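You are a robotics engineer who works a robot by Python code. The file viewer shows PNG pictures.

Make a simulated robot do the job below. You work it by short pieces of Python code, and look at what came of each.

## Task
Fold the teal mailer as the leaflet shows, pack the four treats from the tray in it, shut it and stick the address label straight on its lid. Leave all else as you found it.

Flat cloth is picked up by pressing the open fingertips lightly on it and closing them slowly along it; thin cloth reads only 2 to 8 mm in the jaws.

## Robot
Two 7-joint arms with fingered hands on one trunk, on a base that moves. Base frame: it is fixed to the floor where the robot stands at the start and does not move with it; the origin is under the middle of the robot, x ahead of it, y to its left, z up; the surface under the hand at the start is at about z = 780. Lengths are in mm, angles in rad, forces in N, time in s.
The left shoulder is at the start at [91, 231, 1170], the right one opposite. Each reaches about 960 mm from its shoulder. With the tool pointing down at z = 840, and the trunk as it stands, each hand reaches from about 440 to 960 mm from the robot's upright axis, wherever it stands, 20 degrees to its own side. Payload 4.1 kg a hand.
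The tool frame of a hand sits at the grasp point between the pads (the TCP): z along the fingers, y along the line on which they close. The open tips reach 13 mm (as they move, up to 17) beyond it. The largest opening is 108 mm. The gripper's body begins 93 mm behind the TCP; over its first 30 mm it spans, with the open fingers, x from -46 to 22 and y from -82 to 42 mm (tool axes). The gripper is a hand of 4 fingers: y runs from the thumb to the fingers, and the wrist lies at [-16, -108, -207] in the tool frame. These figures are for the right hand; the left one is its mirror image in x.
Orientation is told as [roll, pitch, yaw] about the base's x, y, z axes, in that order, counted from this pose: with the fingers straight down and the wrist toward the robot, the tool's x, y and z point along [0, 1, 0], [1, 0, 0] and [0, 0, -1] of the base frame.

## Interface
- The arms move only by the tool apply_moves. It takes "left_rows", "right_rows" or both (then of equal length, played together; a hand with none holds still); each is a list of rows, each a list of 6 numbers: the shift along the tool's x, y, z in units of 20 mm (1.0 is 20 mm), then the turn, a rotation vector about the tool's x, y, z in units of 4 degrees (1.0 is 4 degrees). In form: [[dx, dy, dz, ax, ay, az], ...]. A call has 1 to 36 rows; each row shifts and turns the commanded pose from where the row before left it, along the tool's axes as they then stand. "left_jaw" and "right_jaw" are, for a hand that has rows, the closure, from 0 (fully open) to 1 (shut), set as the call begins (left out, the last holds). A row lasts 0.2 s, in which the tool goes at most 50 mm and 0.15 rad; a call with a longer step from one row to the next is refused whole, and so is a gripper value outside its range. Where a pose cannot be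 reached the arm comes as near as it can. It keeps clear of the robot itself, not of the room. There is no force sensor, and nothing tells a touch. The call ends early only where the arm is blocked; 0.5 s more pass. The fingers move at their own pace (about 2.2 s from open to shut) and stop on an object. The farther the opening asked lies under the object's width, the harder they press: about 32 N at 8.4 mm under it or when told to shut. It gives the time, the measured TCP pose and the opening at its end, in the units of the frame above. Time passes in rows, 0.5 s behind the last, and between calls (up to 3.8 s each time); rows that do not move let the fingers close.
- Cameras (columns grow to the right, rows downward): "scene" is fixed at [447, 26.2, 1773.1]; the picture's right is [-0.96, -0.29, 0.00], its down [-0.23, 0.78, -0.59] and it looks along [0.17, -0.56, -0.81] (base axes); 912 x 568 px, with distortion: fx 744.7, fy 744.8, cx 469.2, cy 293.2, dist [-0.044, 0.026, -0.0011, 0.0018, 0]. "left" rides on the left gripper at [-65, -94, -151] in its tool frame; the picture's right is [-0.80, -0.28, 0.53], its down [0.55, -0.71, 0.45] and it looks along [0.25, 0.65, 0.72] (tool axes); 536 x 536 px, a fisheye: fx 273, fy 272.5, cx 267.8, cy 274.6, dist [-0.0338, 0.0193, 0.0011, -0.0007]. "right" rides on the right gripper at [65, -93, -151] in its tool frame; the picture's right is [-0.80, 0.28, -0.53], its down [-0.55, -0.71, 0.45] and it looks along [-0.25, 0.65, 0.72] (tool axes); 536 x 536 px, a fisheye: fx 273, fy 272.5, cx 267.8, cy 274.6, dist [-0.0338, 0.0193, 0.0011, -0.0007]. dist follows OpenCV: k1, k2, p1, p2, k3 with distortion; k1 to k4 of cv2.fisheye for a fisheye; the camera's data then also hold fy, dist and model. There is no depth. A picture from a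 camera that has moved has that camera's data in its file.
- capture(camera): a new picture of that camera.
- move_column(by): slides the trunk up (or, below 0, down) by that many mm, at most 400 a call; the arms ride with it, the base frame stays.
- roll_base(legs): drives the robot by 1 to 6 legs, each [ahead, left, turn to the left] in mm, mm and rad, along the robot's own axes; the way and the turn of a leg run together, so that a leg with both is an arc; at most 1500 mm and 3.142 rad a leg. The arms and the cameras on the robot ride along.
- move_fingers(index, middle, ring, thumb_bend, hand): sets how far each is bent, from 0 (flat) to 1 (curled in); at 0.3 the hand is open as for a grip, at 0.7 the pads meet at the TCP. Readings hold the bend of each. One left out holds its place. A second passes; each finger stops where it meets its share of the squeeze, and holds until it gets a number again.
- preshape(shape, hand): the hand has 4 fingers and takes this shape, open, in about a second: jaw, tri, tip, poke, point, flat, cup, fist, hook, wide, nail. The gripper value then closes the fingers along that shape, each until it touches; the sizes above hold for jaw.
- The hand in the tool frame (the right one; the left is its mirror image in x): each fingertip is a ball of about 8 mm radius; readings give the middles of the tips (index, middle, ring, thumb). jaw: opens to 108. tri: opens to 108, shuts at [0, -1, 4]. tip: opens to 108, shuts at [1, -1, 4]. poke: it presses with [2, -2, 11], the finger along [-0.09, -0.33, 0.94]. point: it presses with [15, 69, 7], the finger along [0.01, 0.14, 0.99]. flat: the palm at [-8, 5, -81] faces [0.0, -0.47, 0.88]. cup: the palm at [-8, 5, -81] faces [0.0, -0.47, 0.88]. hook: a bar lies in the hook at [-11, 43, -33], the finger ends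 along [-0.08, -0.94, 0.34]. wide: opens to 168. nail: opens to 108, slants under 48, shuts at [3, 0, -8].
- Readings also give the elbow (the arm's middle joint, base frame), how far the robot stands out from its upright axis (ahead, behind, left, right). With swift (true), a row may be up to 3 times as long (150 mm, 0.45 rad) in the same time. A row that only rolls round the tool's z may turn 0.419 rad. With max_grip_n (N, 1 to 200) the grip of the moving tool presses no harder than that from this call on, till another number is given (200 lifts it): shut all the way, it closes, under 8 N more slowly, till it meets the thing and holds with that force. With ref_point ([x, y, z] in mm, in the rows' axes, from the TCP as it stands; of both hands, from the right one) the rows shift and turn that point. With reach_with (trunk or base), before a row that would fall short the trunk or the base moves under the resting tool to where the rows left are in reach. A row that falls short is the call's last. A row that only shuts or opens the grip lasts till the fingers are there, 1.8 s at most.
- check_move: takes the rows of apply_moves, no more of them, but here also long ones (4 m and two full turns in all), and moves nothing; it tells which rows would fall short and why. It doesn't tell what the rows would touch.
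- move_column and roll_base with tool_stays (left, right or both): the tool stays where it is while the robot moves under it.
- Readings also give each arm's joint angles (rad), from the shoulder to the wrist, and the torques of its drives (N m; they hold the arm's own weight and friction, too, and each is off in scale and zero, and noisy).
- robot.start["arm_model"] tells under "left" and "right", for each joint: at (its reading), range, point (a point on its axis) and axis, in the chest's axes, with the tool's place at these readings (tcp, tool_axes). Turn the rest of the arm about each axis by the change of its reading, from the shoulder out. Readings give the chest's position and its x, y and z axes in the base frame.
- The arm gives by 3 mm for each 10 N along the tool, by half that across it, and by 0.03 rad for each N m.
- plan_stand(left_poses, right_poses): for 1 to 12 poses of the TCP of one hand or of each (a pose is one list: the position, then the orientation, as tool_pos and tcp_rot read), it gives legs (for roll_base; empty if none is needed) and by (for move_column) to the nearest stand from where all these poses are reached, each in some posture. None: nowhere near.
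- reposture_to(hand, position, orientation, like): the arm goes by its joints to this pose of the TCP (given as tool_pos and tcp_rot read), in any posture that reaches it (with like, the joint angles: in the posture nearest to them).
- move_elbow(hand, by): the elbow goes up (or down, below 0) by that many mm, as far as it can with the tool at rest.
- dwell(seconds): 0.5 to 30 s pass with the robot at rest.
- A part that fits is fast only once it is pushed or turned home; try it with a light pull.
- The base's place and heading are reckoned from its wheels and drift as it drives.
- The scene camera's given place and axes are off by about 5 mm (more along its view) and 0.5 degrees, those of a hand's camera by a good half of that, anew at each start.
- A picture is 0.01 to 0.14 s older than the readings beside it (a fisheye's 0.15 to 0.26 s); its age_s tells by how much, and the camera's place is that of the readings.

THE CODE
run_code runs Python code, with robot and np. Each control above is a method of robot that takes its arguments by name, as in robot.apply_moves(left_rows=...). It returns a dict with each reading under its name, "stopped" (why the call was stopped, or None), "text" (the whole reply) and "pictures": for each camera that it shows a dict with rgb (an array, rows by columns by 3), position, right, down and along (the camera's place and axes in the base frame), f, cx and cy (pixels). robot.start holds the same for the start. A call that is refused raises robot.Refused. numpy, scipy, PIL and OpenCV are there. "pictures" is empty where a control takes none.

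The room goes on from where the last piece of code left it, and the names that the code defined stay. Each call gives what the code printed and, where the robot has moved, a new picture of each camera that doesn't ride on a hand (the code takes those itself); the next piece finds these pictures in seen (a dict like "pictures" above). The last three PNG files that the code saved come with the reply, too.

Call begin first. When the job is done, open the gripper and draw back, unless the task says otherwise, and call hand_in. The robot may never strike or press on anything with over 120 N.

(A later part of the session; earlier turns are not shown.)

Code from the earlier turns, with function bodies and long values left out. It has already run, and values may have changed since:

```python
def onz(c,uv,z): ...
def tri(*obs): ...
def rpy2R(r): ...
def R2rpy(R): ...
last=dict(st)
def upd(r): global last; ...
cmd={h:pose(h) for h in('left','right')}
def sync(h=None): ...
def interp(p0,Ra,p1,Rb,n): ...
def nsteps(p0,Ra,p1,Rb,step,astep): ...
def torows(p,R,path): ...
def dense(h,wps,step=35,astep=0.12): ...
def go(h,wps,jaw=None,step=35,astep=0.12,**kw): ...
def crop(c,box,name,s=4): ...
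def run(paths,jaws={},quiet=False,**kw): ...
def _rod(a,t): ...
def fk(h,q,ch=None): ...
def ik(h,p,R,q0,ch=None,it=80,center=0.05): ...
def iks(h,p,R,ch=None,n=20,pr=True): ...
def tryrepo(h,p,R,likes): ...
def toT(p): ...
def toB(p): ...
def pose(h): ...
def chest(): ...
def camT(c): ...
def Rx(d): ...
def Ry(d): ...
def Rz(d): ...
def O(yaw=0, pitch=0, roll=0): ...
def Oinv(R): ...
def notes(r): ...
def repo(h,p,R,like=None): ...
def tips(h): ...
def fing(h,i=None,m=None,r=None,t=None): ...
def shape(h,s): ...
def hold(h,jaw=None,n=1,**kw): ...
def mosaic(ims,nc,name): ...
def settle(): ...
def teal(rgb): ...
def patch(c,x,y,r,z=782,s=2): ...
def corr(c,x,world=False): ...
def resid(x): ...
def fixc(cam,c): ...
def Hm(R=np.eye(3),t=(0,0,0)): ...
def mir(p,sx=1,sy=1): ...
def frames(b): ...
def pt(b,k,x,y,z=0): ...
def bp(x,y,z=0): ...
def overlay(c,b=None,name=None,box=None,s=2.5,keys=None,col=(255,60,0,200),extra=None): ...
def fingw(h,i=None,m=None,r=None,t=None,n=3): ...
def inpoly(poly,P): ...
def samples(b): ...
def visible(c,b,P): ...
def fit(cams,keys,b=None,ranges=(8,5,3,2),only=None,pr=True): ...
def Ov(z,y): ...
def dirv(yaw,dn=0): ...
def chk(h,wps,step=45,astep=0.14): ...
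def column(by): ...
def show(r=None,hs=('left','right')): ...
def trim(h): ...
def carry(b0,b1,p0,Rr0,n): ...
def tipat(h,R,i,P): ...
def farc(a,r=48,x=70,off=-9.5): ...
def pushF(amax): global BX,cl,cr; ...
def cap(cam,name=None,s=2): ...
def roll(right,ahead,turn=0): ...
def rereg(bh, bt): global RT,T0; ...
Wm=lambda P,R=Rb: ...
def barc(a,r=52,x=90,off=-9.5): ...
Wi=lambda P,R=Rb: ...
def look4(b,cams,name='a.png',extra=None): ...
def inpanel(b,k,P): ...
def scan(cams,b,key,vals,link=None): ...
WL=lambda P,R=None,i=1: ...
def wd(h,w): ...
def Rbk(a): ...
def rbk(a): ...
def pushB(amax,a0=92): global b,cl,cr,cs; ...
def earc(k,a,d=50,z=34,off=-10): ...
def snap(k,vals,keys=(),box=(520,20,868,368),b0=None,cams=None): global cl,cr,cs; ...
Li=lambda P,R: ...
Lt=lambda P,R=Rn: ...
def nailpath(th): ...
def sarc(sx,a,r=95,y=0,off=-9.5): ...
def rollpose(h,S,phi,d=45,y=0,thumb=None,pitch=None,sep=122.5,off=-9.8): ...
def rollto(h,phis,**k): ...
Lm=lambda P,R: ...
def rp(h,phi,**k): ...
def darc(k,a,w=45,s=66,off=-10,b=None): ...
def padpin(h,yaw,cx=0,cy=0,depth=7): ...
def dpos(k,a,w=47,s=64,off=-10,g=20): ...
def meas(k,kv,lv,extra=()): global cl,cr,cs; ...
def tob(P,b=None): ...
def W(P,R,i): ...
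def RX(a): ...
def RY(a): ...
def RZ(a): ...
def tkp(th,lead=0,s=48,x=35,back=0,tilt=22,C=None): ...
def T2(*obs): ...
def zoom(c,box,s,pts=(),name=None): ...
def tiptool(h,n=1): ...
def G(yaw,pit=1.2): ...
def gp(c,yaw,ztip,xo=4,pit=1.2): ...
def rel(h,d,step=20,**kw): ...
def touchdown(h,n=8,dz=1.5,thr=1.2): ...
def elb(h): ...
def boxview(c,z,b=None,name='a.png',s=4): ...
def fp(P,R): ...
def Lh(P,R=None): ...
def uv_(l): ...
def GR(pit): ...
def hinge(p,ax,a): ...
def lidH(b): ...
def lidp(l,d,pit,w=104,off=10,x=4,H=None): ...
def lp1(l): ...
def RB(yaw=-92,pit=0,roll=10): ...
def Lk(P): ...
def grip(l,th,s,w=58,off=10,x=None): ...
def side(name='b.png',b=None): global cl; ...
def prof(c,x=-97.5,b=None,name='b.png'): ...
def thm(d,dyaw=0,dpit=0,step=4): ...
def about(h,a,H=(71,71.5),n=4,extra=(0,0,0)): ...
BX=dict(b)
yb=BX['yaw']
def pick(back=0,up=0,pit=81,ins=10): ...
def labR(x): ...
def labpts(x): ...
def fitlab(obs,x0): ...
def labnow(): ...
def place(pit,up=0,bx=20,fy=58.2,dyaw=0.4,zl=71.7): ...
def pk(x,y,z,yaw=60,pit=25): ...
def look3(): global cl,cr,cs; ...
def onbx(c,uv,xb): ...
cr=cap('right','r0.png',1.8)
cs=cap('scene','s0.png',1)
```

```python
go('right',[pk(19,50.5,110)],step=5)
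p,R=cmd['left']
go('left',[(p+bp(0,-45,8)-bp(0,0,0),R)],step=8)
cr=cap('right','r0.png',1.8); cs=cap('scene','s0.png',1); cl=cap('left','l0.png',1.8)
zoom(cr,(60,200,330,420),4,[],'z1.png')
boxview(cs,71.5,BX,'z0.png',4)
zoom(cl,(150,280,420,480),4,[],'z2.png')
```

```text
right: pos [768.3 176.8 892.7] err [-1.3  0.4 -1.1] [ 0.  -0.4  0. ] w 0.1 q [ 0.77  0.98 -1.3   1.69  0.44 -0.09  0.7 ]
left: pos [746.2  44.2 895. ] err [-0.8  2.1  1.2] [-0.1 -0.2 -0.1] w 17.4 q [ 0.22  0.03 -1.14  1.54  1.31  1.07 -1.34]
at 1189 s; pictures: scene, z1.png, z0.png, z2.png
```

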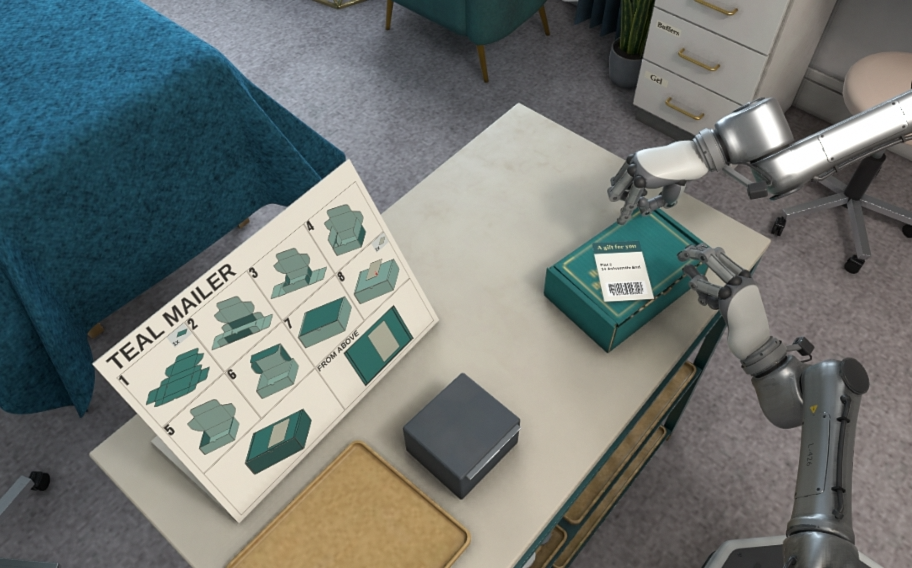

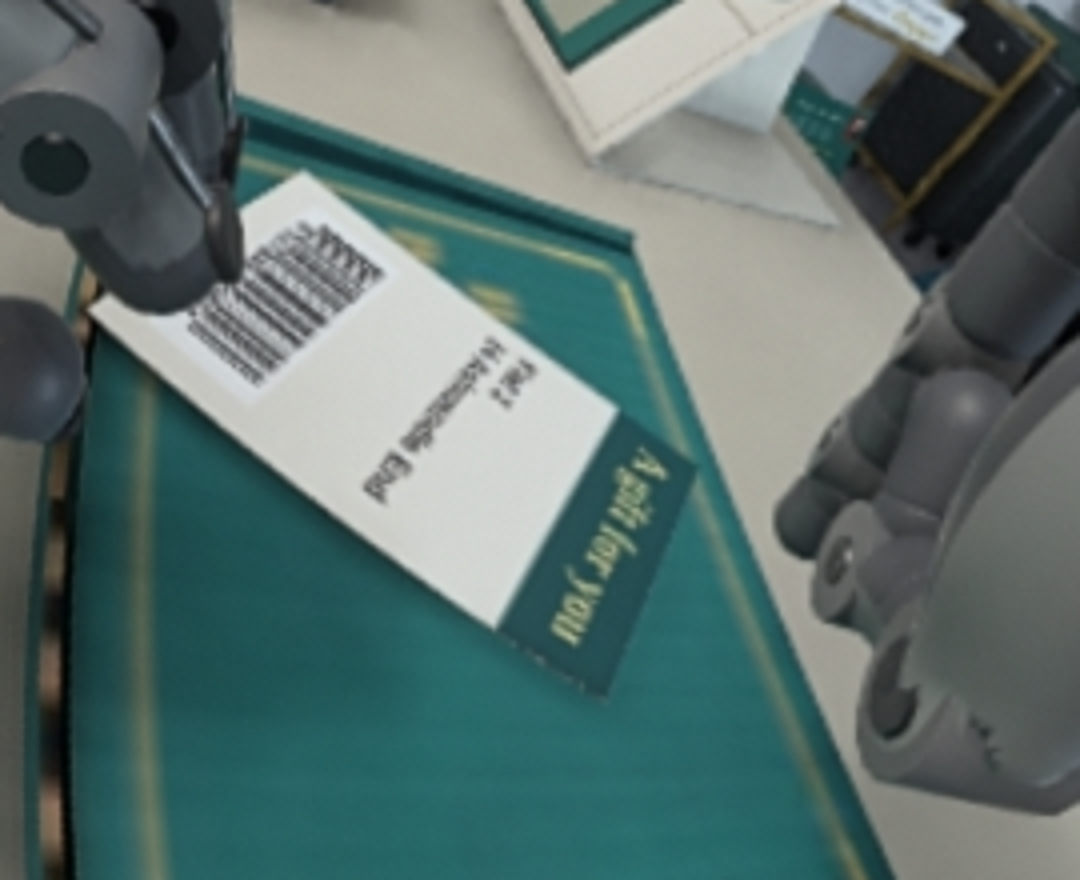

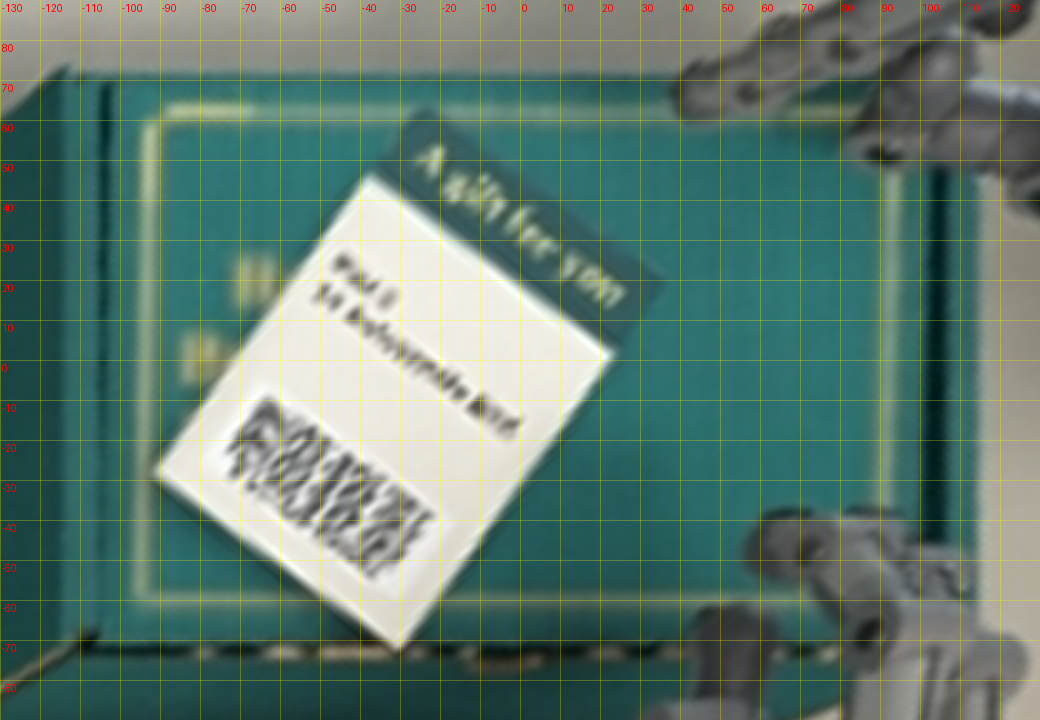

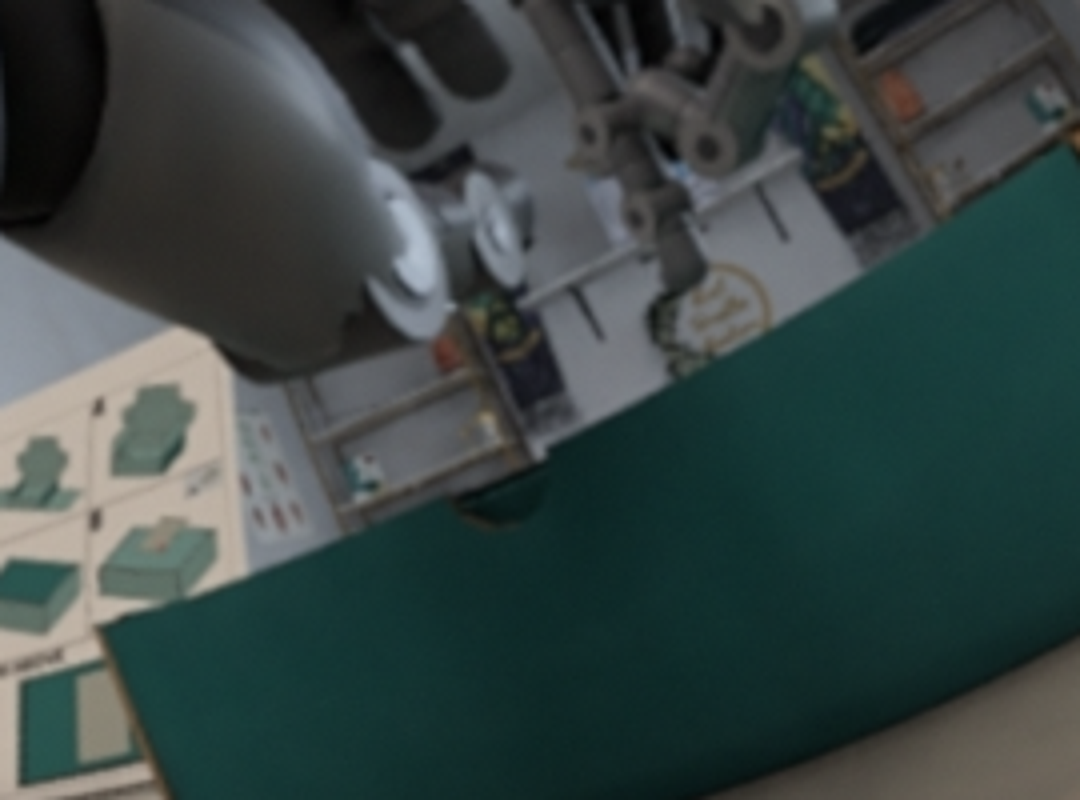

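```python
wl=[(np.array([720,0,930.]),O(-12,70)),(np.array([560,20,960.]),O(-40,50)),(bp(-170,30,150),O(yb-65,40))]
chk('left',wl)
chk('right',[pk(65,10,110,60,5),pk(65,10,80,60,5),pk(-86,-12,110,60,5),pk(-86,-12,80,60,5)])
```

```text
12 every row is in reach
left fingertips at the last pose, as now bent (base frame): [[522.0, -643.0, 948.0], [539.0, -645.0, 947.0], [567.0, -576.0, 984.0], [532.0, -618.0, 931.0]]
9 every row is in reach
right fingertips at the last pose, as now bent (base frame): [[452.0, -665.0, 859.0], [451.0, -680.0, 912.0], [454.0, -697.0, 921.0], [444.0, -665.0, 905.0]]
at 1189 s; pictures: scene
```

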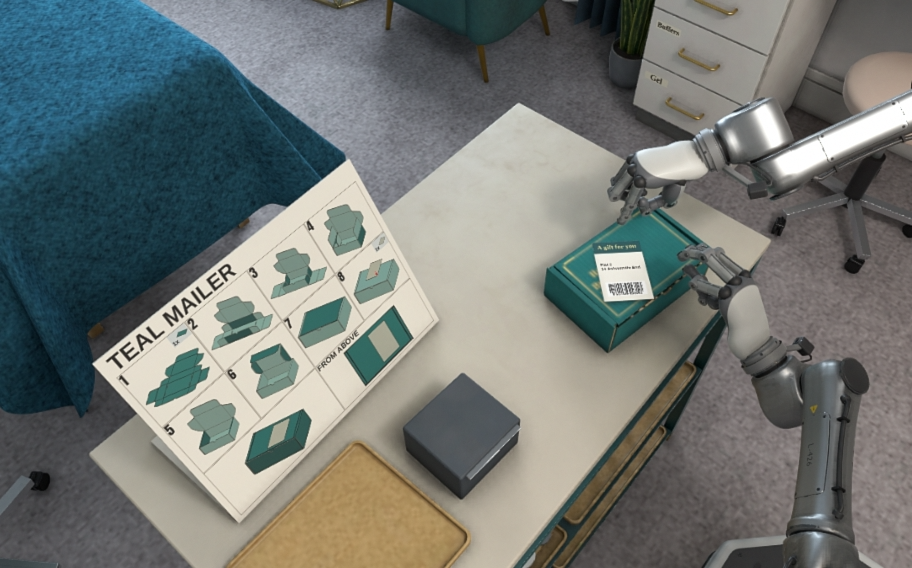

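```python
go('left',wl,step=25)
shape('left','poke')
TR=np.array([3.0,1.0,2.7])
def pk(x,y,z,yaw=60,pit=25):
    R=O(yb+yaw,pit); return bp(x,y,z)-R@TR, R
def tipR():
    p,R=pose('right'); return tob(p+R@TR,BX)
go('right',[pk(62,0,110,60,5),pk(62,0,92,60,5)],step=10)
for z in (88,86,84,82,81,80,79,78):
    go('right',[pk(62,0,z,60,5)],step=2,quiet=True)
    t=tipR(); print(z,t.round(1),tiptool('right')[0], np.round(last['right_torques'],1) if 'right_torques' in last else '')
    if t[2]-z>2.2: break
cr=cap('right','r0.png',1.8); cs=cap('scene','s0.png',1)
zoom(cr,(190,270,330,390),7,[],'z1.png')
boxview(cs,71.5,BX,'z0.png',4)
print(last.keys())
```

```text
left: pos [576.9 192.  930.5] err [-0.3  2.9 -1.4] [-0.1 -0.1 -0.1] w 17.4 q [ 0.87  0.7  -0.94  1.36  2.39 -0.61 -1.39]
right: pos [802.  120.7 873.6] err [-1.5 -0.7 -2.9] [ 0.1 -0.1 -0.4] w 0.1 q [ 1.04  1.09 -1.65  1.87  0.64 -0.32  0.72]
88 [61.3 -1.  84.4] [ 2.7 -1.6  2.5] 
86 [60.1  0.4 83.3] [ 2.7 -1.6  2.5] 
84 [59.2 -0.9 81.9] [ 2.7 -1.6  2.5] 
82 [59.2 -0.6 81.3] [ 2.7 -1.6  2.5] 
81 [59.1 -0.6 78.7] [ 2.7 -1.6  2.5] 
80 [59.2  0.3 77.7] [ 2.7 -1.6  2.5] 
79 [59.4 -0.1 78. ] [ 1.5 -0.3  2.9] 
78 [59.5 -0.  78. ] [2.3 0.3 2.7] 
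dict_keys(['stopped', 'text', 'clock', 'left_tool_pos', 'left_tcp_rot', 'left_grip_width', 'left_shape', 'left_bend', 'left_fingertips', 'left_joint angles', 'left_joint torques', 'left_elbow', 'right_tool_pos', 'right_tcp_rot', 'right_grip_width', 'right_shape', 'right_bend', 'right_fingertips', 'right_joint angles', 'right_joint torques', 'right_elbow', 'trunk travel left (down, up)', 'robot x, y, heading', 'stands out', 'chest position', 'chest axes', 'pictures', 'arm_model', 'right hand out of reach, approached as far as the arm can', "right joints allow a turn about the tool's z of", 'left hand out of reach, approached as far as the arm can', "left joints allow a turn about the tool's z of"])
at 1202 s; pictures: scene, s0.png, z1.png, z0.png
```

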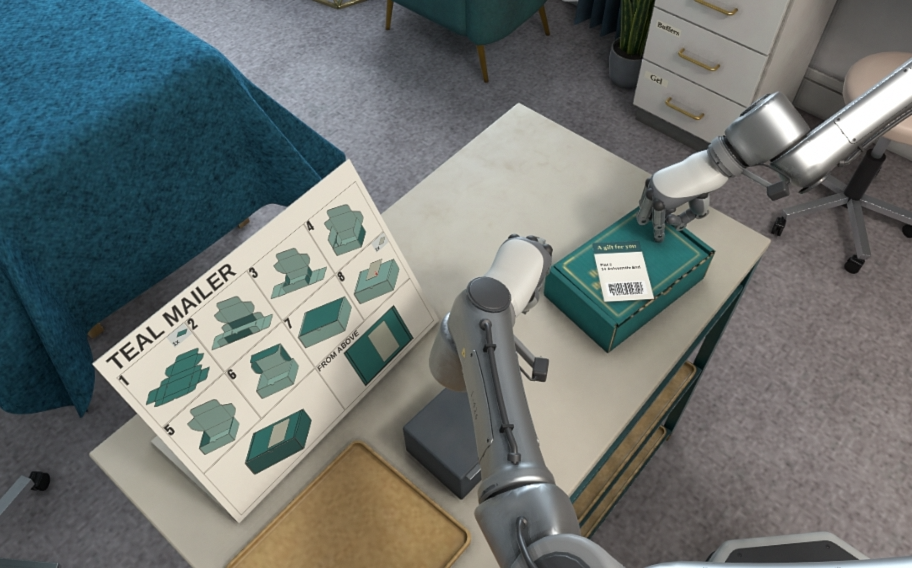

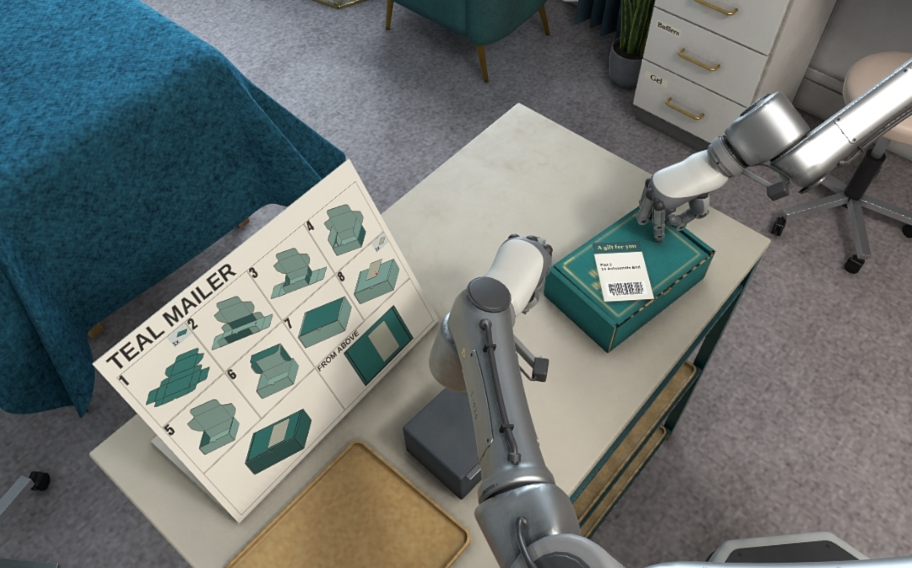

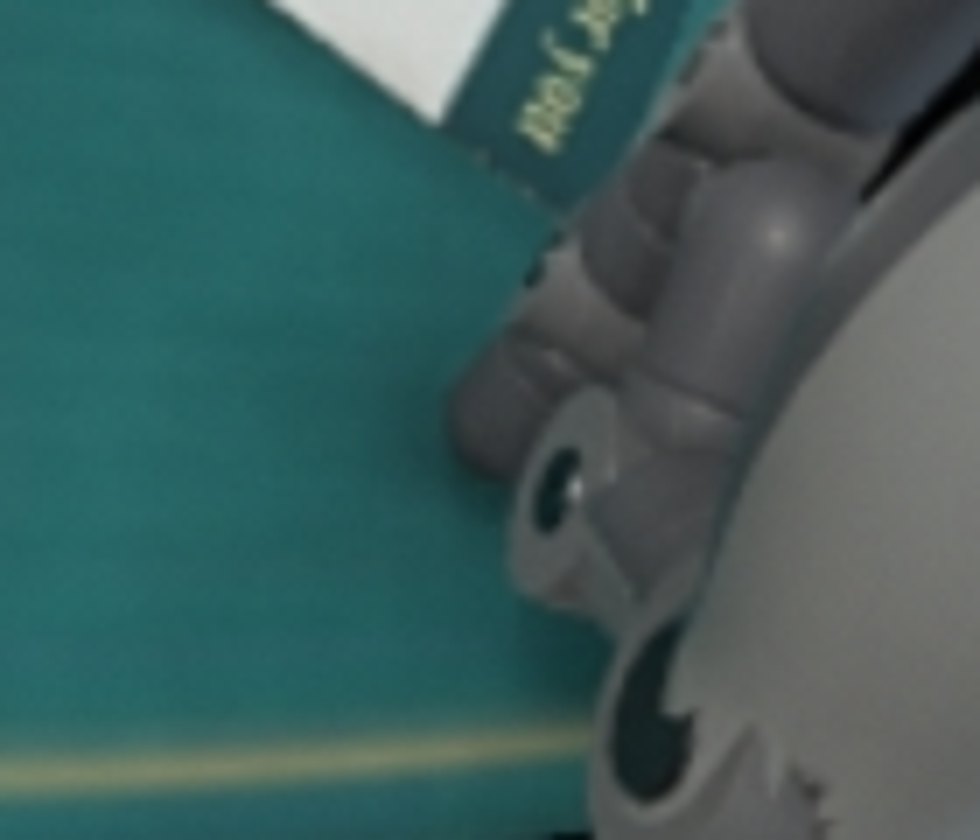

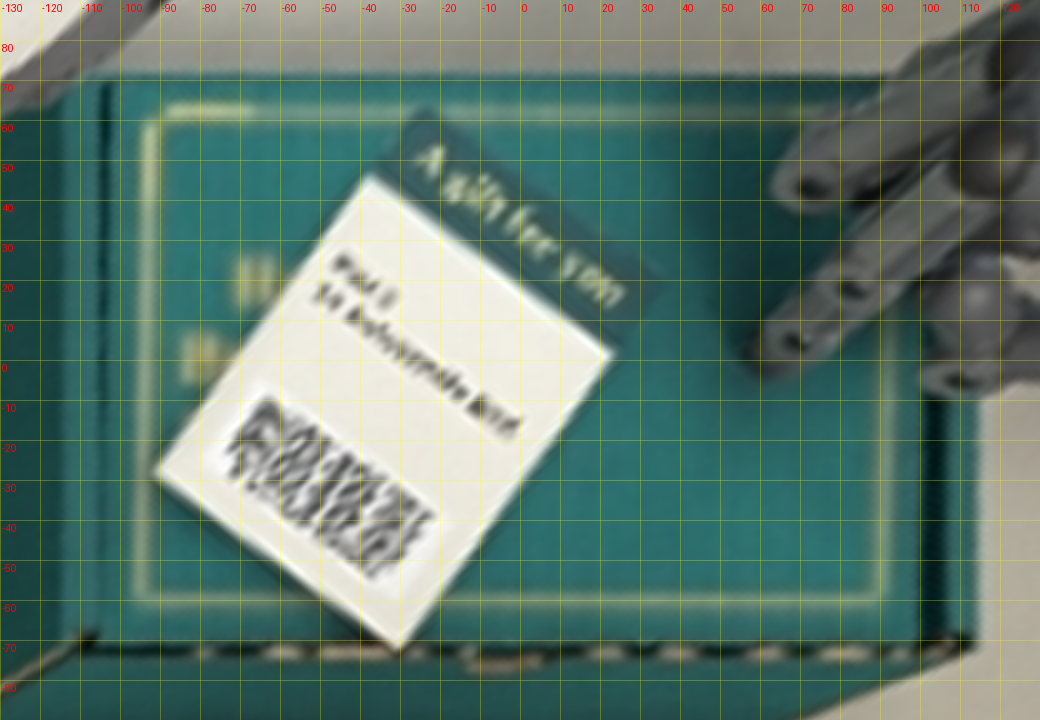

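```python
print(last['right_joint torques'])
go('right',[pk(62,0,78.5,60,5),pk(78,0,78.5,60,5)],step=2,quiet=True)
print(tipR().round(1),tiptool('right')[0],last['right_joint torques'])
cr=cap('right','r0.png',1.8); cs=cap('scene','s0.png',1)
zoom(cr,(190,270,330,390),7,[],'z1.png')
boxview(cs,71.5,BX,'z0.png',4)
```

```text
[17.57, 9.55, 7.05, 1.91, -0.54, 0.3, 0.03]
[77.1 -1.1 77.1] [ 3.1 -1.6  3. ] [17.42, 11.1, 7.52, 1.91, -0.57, 0.1, 0.05]
at 1204 s; pictures: scene, s0.png, z1.png, z0.png
```

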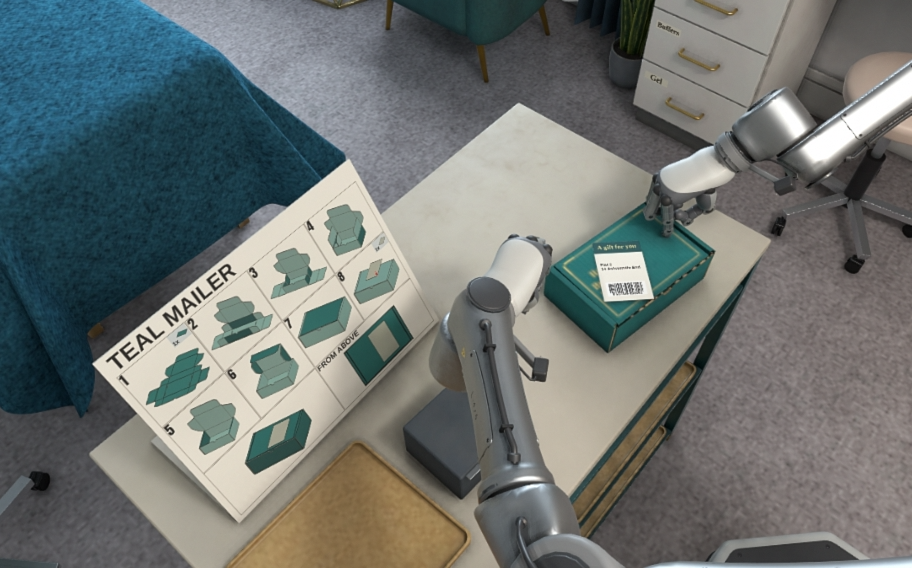

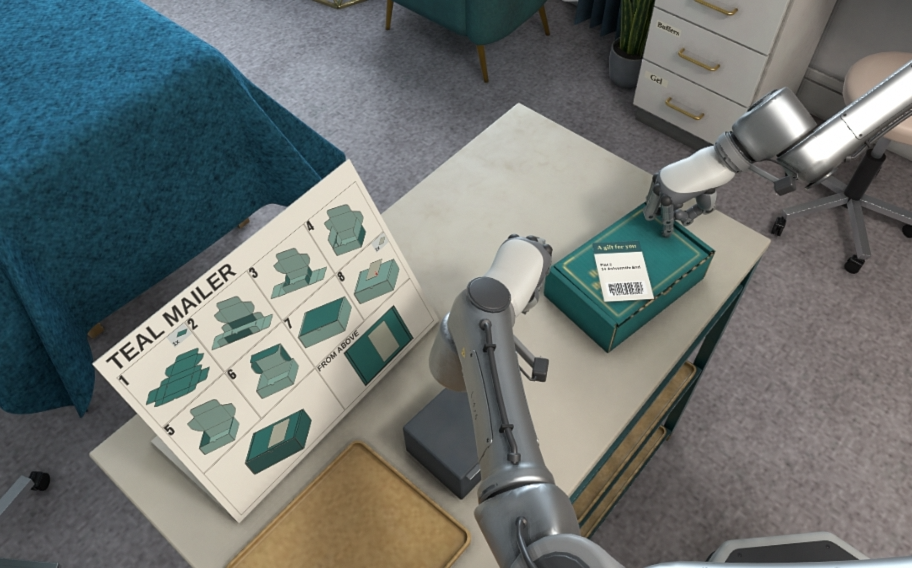

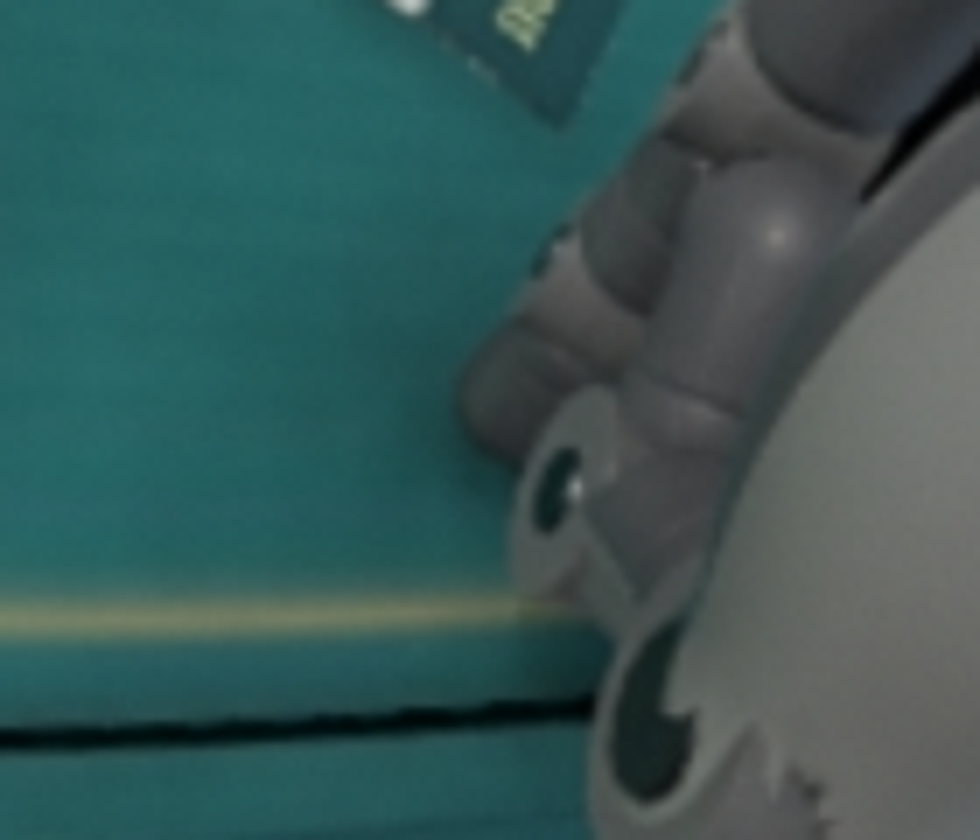

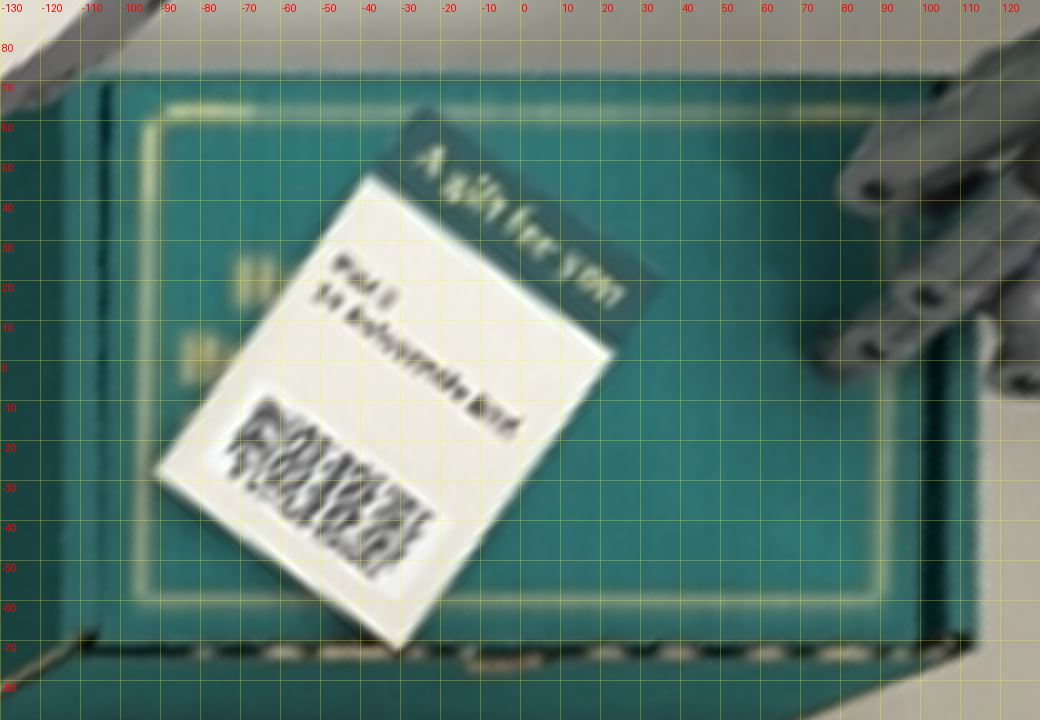

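```python
ims=[]
for z in (77,75.5,74):
    go('right',[pk(78,0,z,60,5)],step=2,quiet=True)
    t=tipR(); print(z,t.round(1),tiptool('right')[0],last['right_joint torques'])
cs=cap('scene','s0.png',1); boxview(cs,71.5,BX,'z0.png',4)
go('right',[pk(64,0,76,60,5)],step=2,quiet=True)
t=tipR(); print(t.round(1),tiptool('right')[0],last['right_joint torques'])
cl=cap('left','l0.png',1.8)
cs=cap('scene','s0.png',1); boxview(cs,71.5,BX,'z1.png',4)
cl=cap('left','l0.png',1.8)
```

```text
77 [77.  -1.1 76.9] [ 3.1 -1.6  3. ] [16.9, 10.63, 6.51, 1.97, -0.39, 0.01, -0.02]
75.5 [76.8 -1.  77.2] [ 3.1 -1.6  3. ] [15.42, 8.53, 5.35, 1.69, -0.22, 0.09, -0.01]
74 [76.6 -0.8 77.2] [ 3.1 -1.6  3. ] [13.88, 9.02, 3.67, 1.57, -0.04, -0.32, -0.11]
[62.5 -1.2 78.1] [ 3.1 -1.6  3. ] [15.34, 6.55, 5.97, 2.57, -0.41, 0.37, 0.06]
at 1208 s; pictures: scene, s0.png, z1.png, l0.png
```

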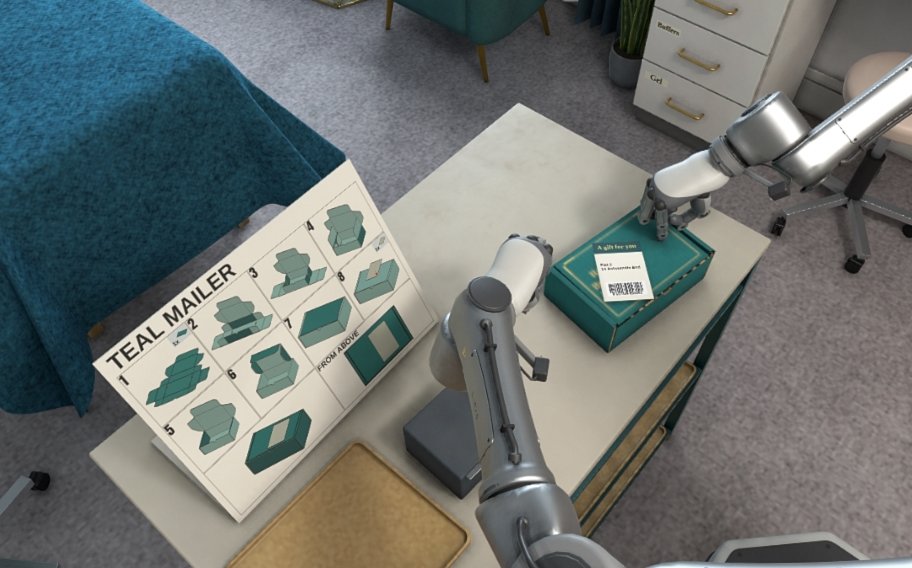

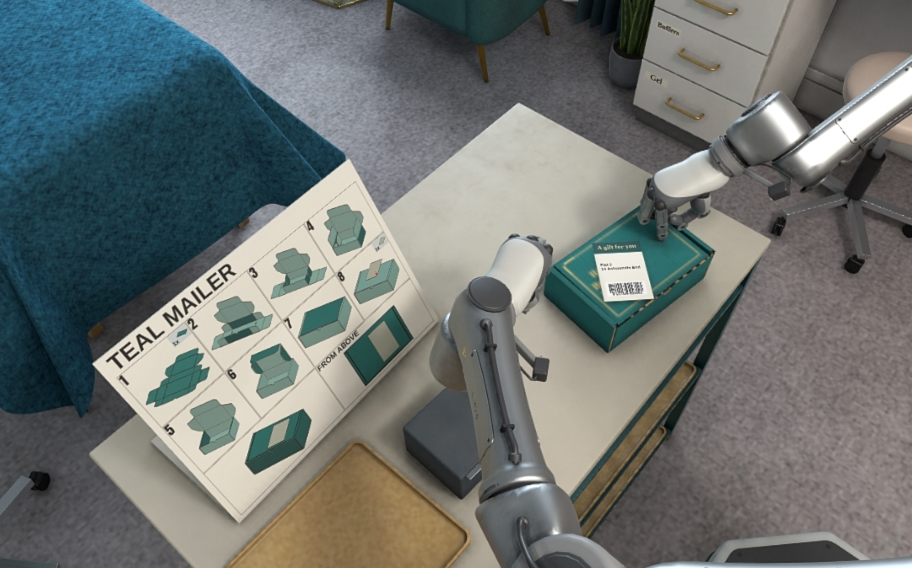

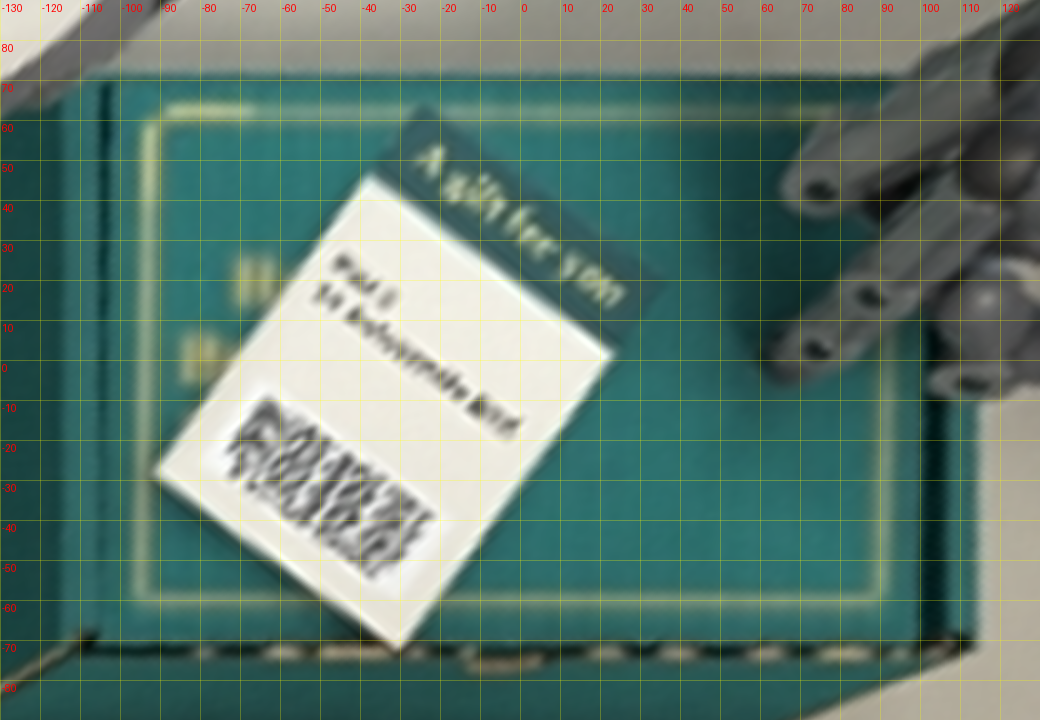

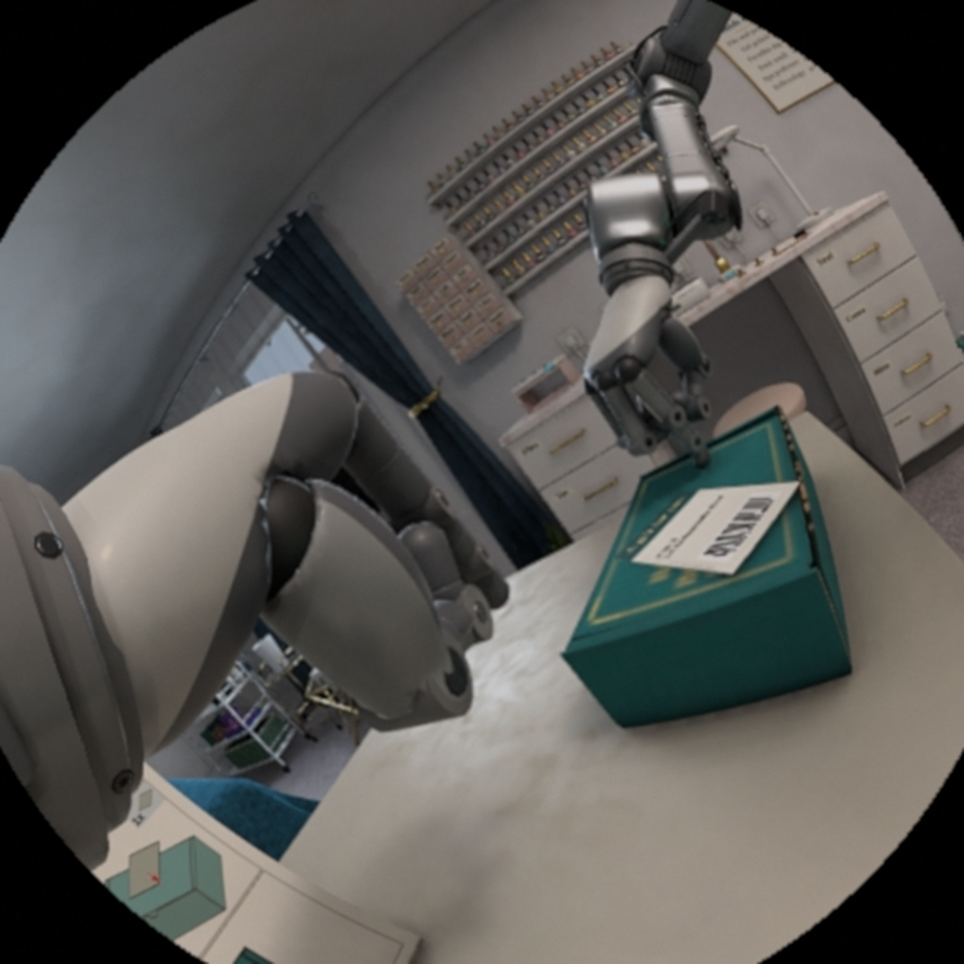

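```python
def lidz(y): return 77.4+0.03*y
def stroke(path,yaw=60,pit=5,pre=0.8,step=2,up=100):
    x,y=path[0]
    t=tipR()
    go('right',[pk(t[0],t[1],max(up,t[2]),yaw,pit),pk(x,y,up,yaw,pit),pk(x,y,lidz(y)+10,yaw,pit)],step=12,quiet=True)
    e=tipR()[:2]-np.array([x,y]); print('err',e.round(1))
    global off
    off=-e*0.7
    go('right',[pk(x+off[0],y+off[1],lidz(y)+3,yaw,pit),pk(x+off[0],y+off[1],lidz(y)-pre,yaw,pit)],step=1.5,quiet=True)
    print('down',tipR().round(1))
    if len(path)>1: slide(path[1:],yaw,pit,pre,step)
def slide(path,yaw=60,pit=5,pre=0.8,step=2):
    go('right',[pk(x+off[0],y+off[1],lidz(y)-pre,yaw,pit) for x,y in path],step=step,quiet=True)
    print('end',tipR().round(1))
def lk(name='z0.png'):
    global cs,cr
    cs=cap('scene','s0.png',1); cr=cap('right','r0.png',1)
    zoom(cr,(130,220,350,420),5,[],'z1.png')
    return boxview(cs,70,BX,name,4)
stroke([(-66,-58)])
v=lk()
```

```text
err [-2.7 -1.4]
down [-67.6 -55.7  76.7]
at 1214 s; pictures: scene, r0.png, z1.png, z0.png
```

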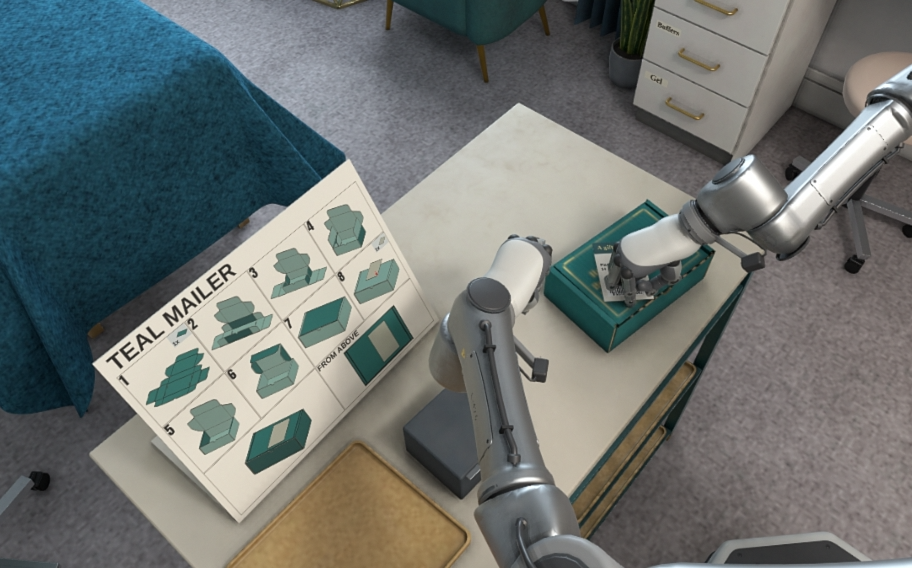

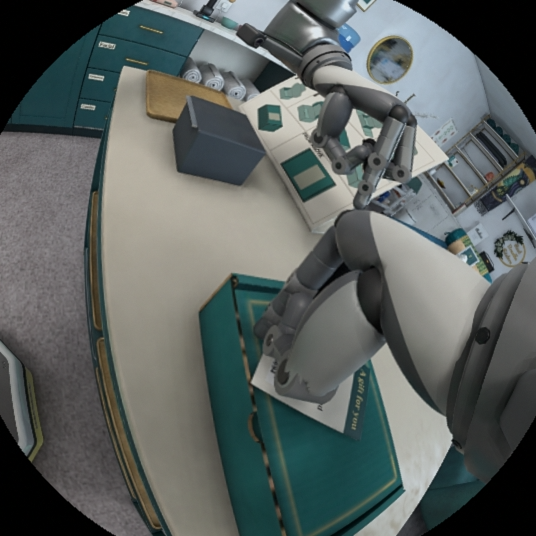

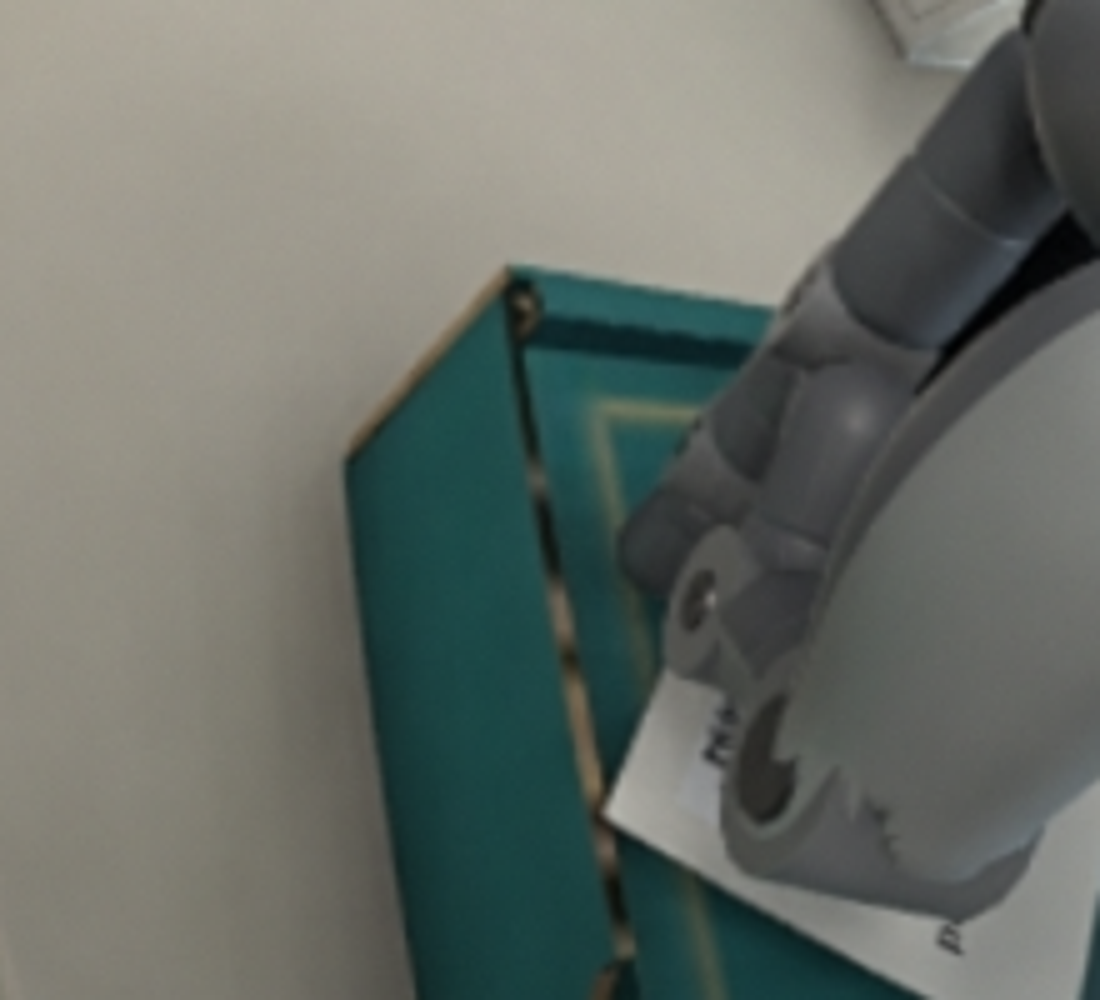

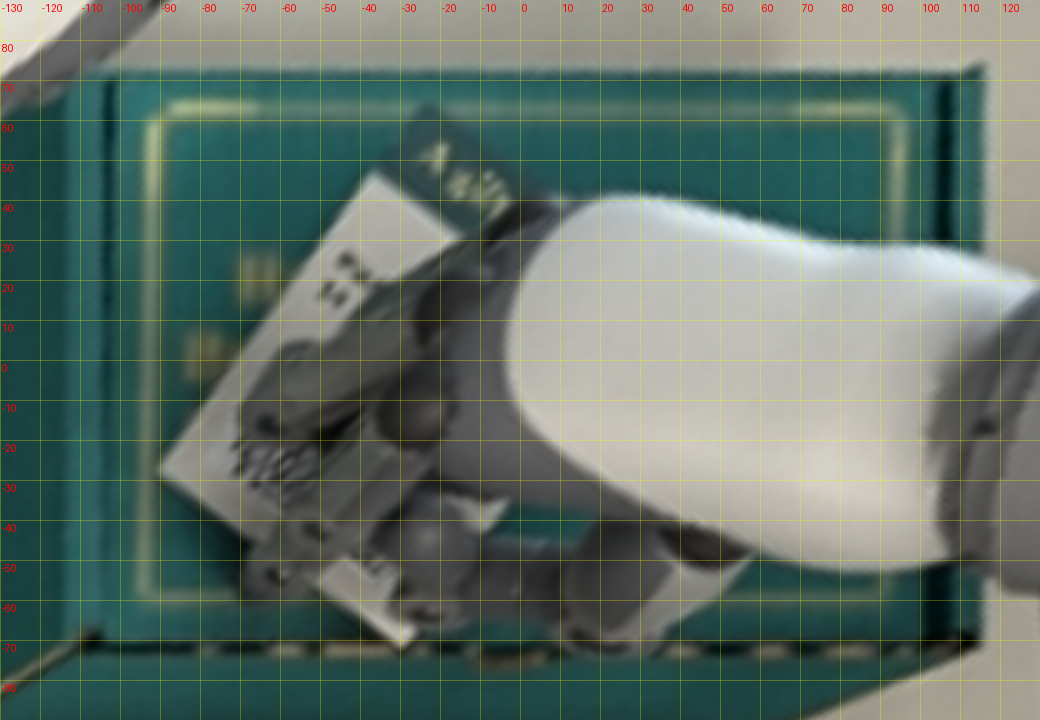

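```python
slide([(-59,-50)],step=1.5)
v=lk(); cl=cap('left','l0.png',1); zoom(cl,(320,220,480,360),6,[],'z2.png')
```

```text
end [-60.1 -49.6  77.9]
at 1216 s; pictures: scene, z0.png, l0.png, z2.png
```

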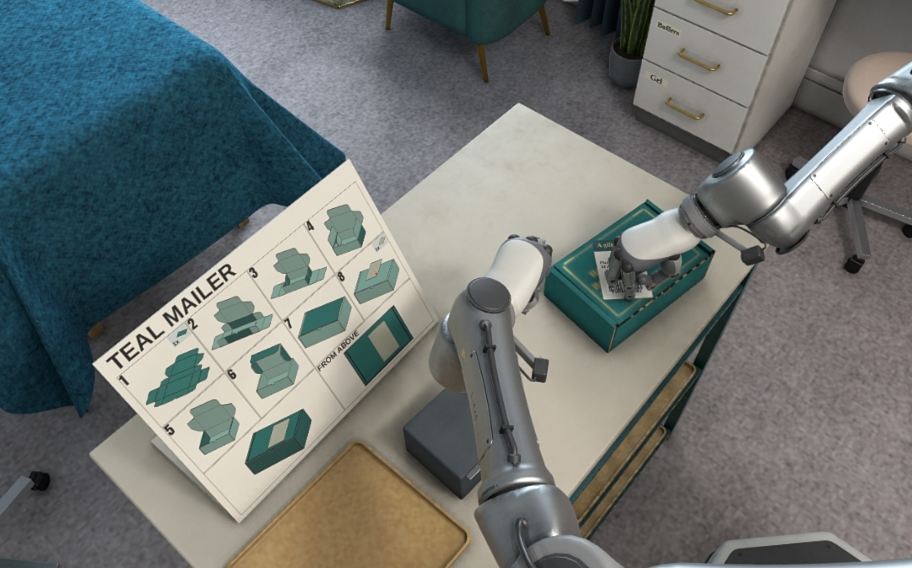

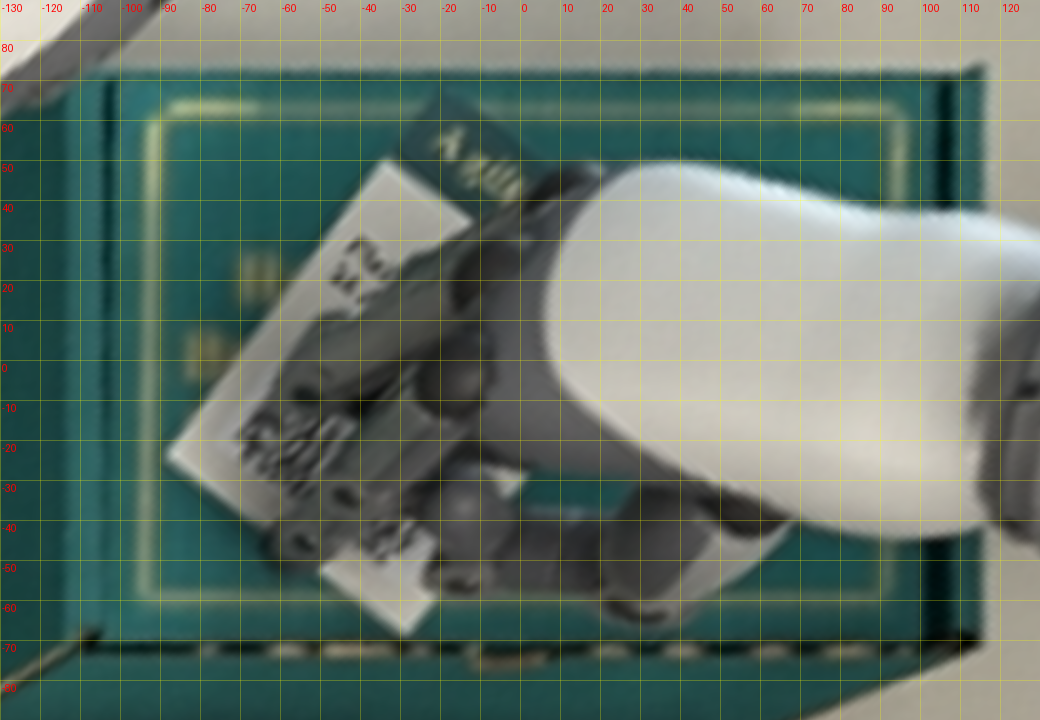

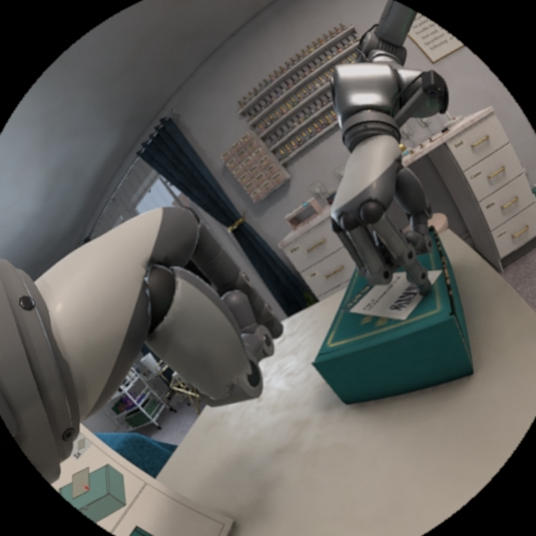

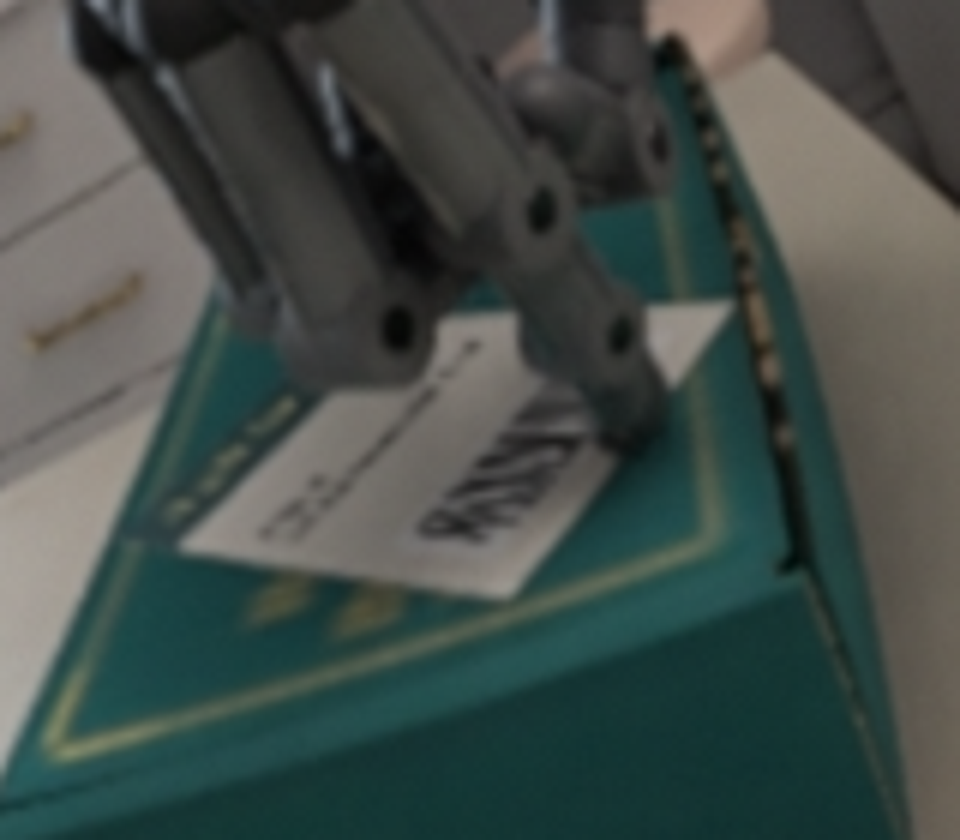

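```python
slide([(-54.5,-45.5)],step=1.5)
v=lk(); cl=cap('left','l0.png',1); zoom(cl,(320,220,480,360),6,[],'z2.png')
```

```text
end [-56.7 -46.7  77.4]
at 1217 s; pictures: scene, z0.png, l0.png, z2.png
```

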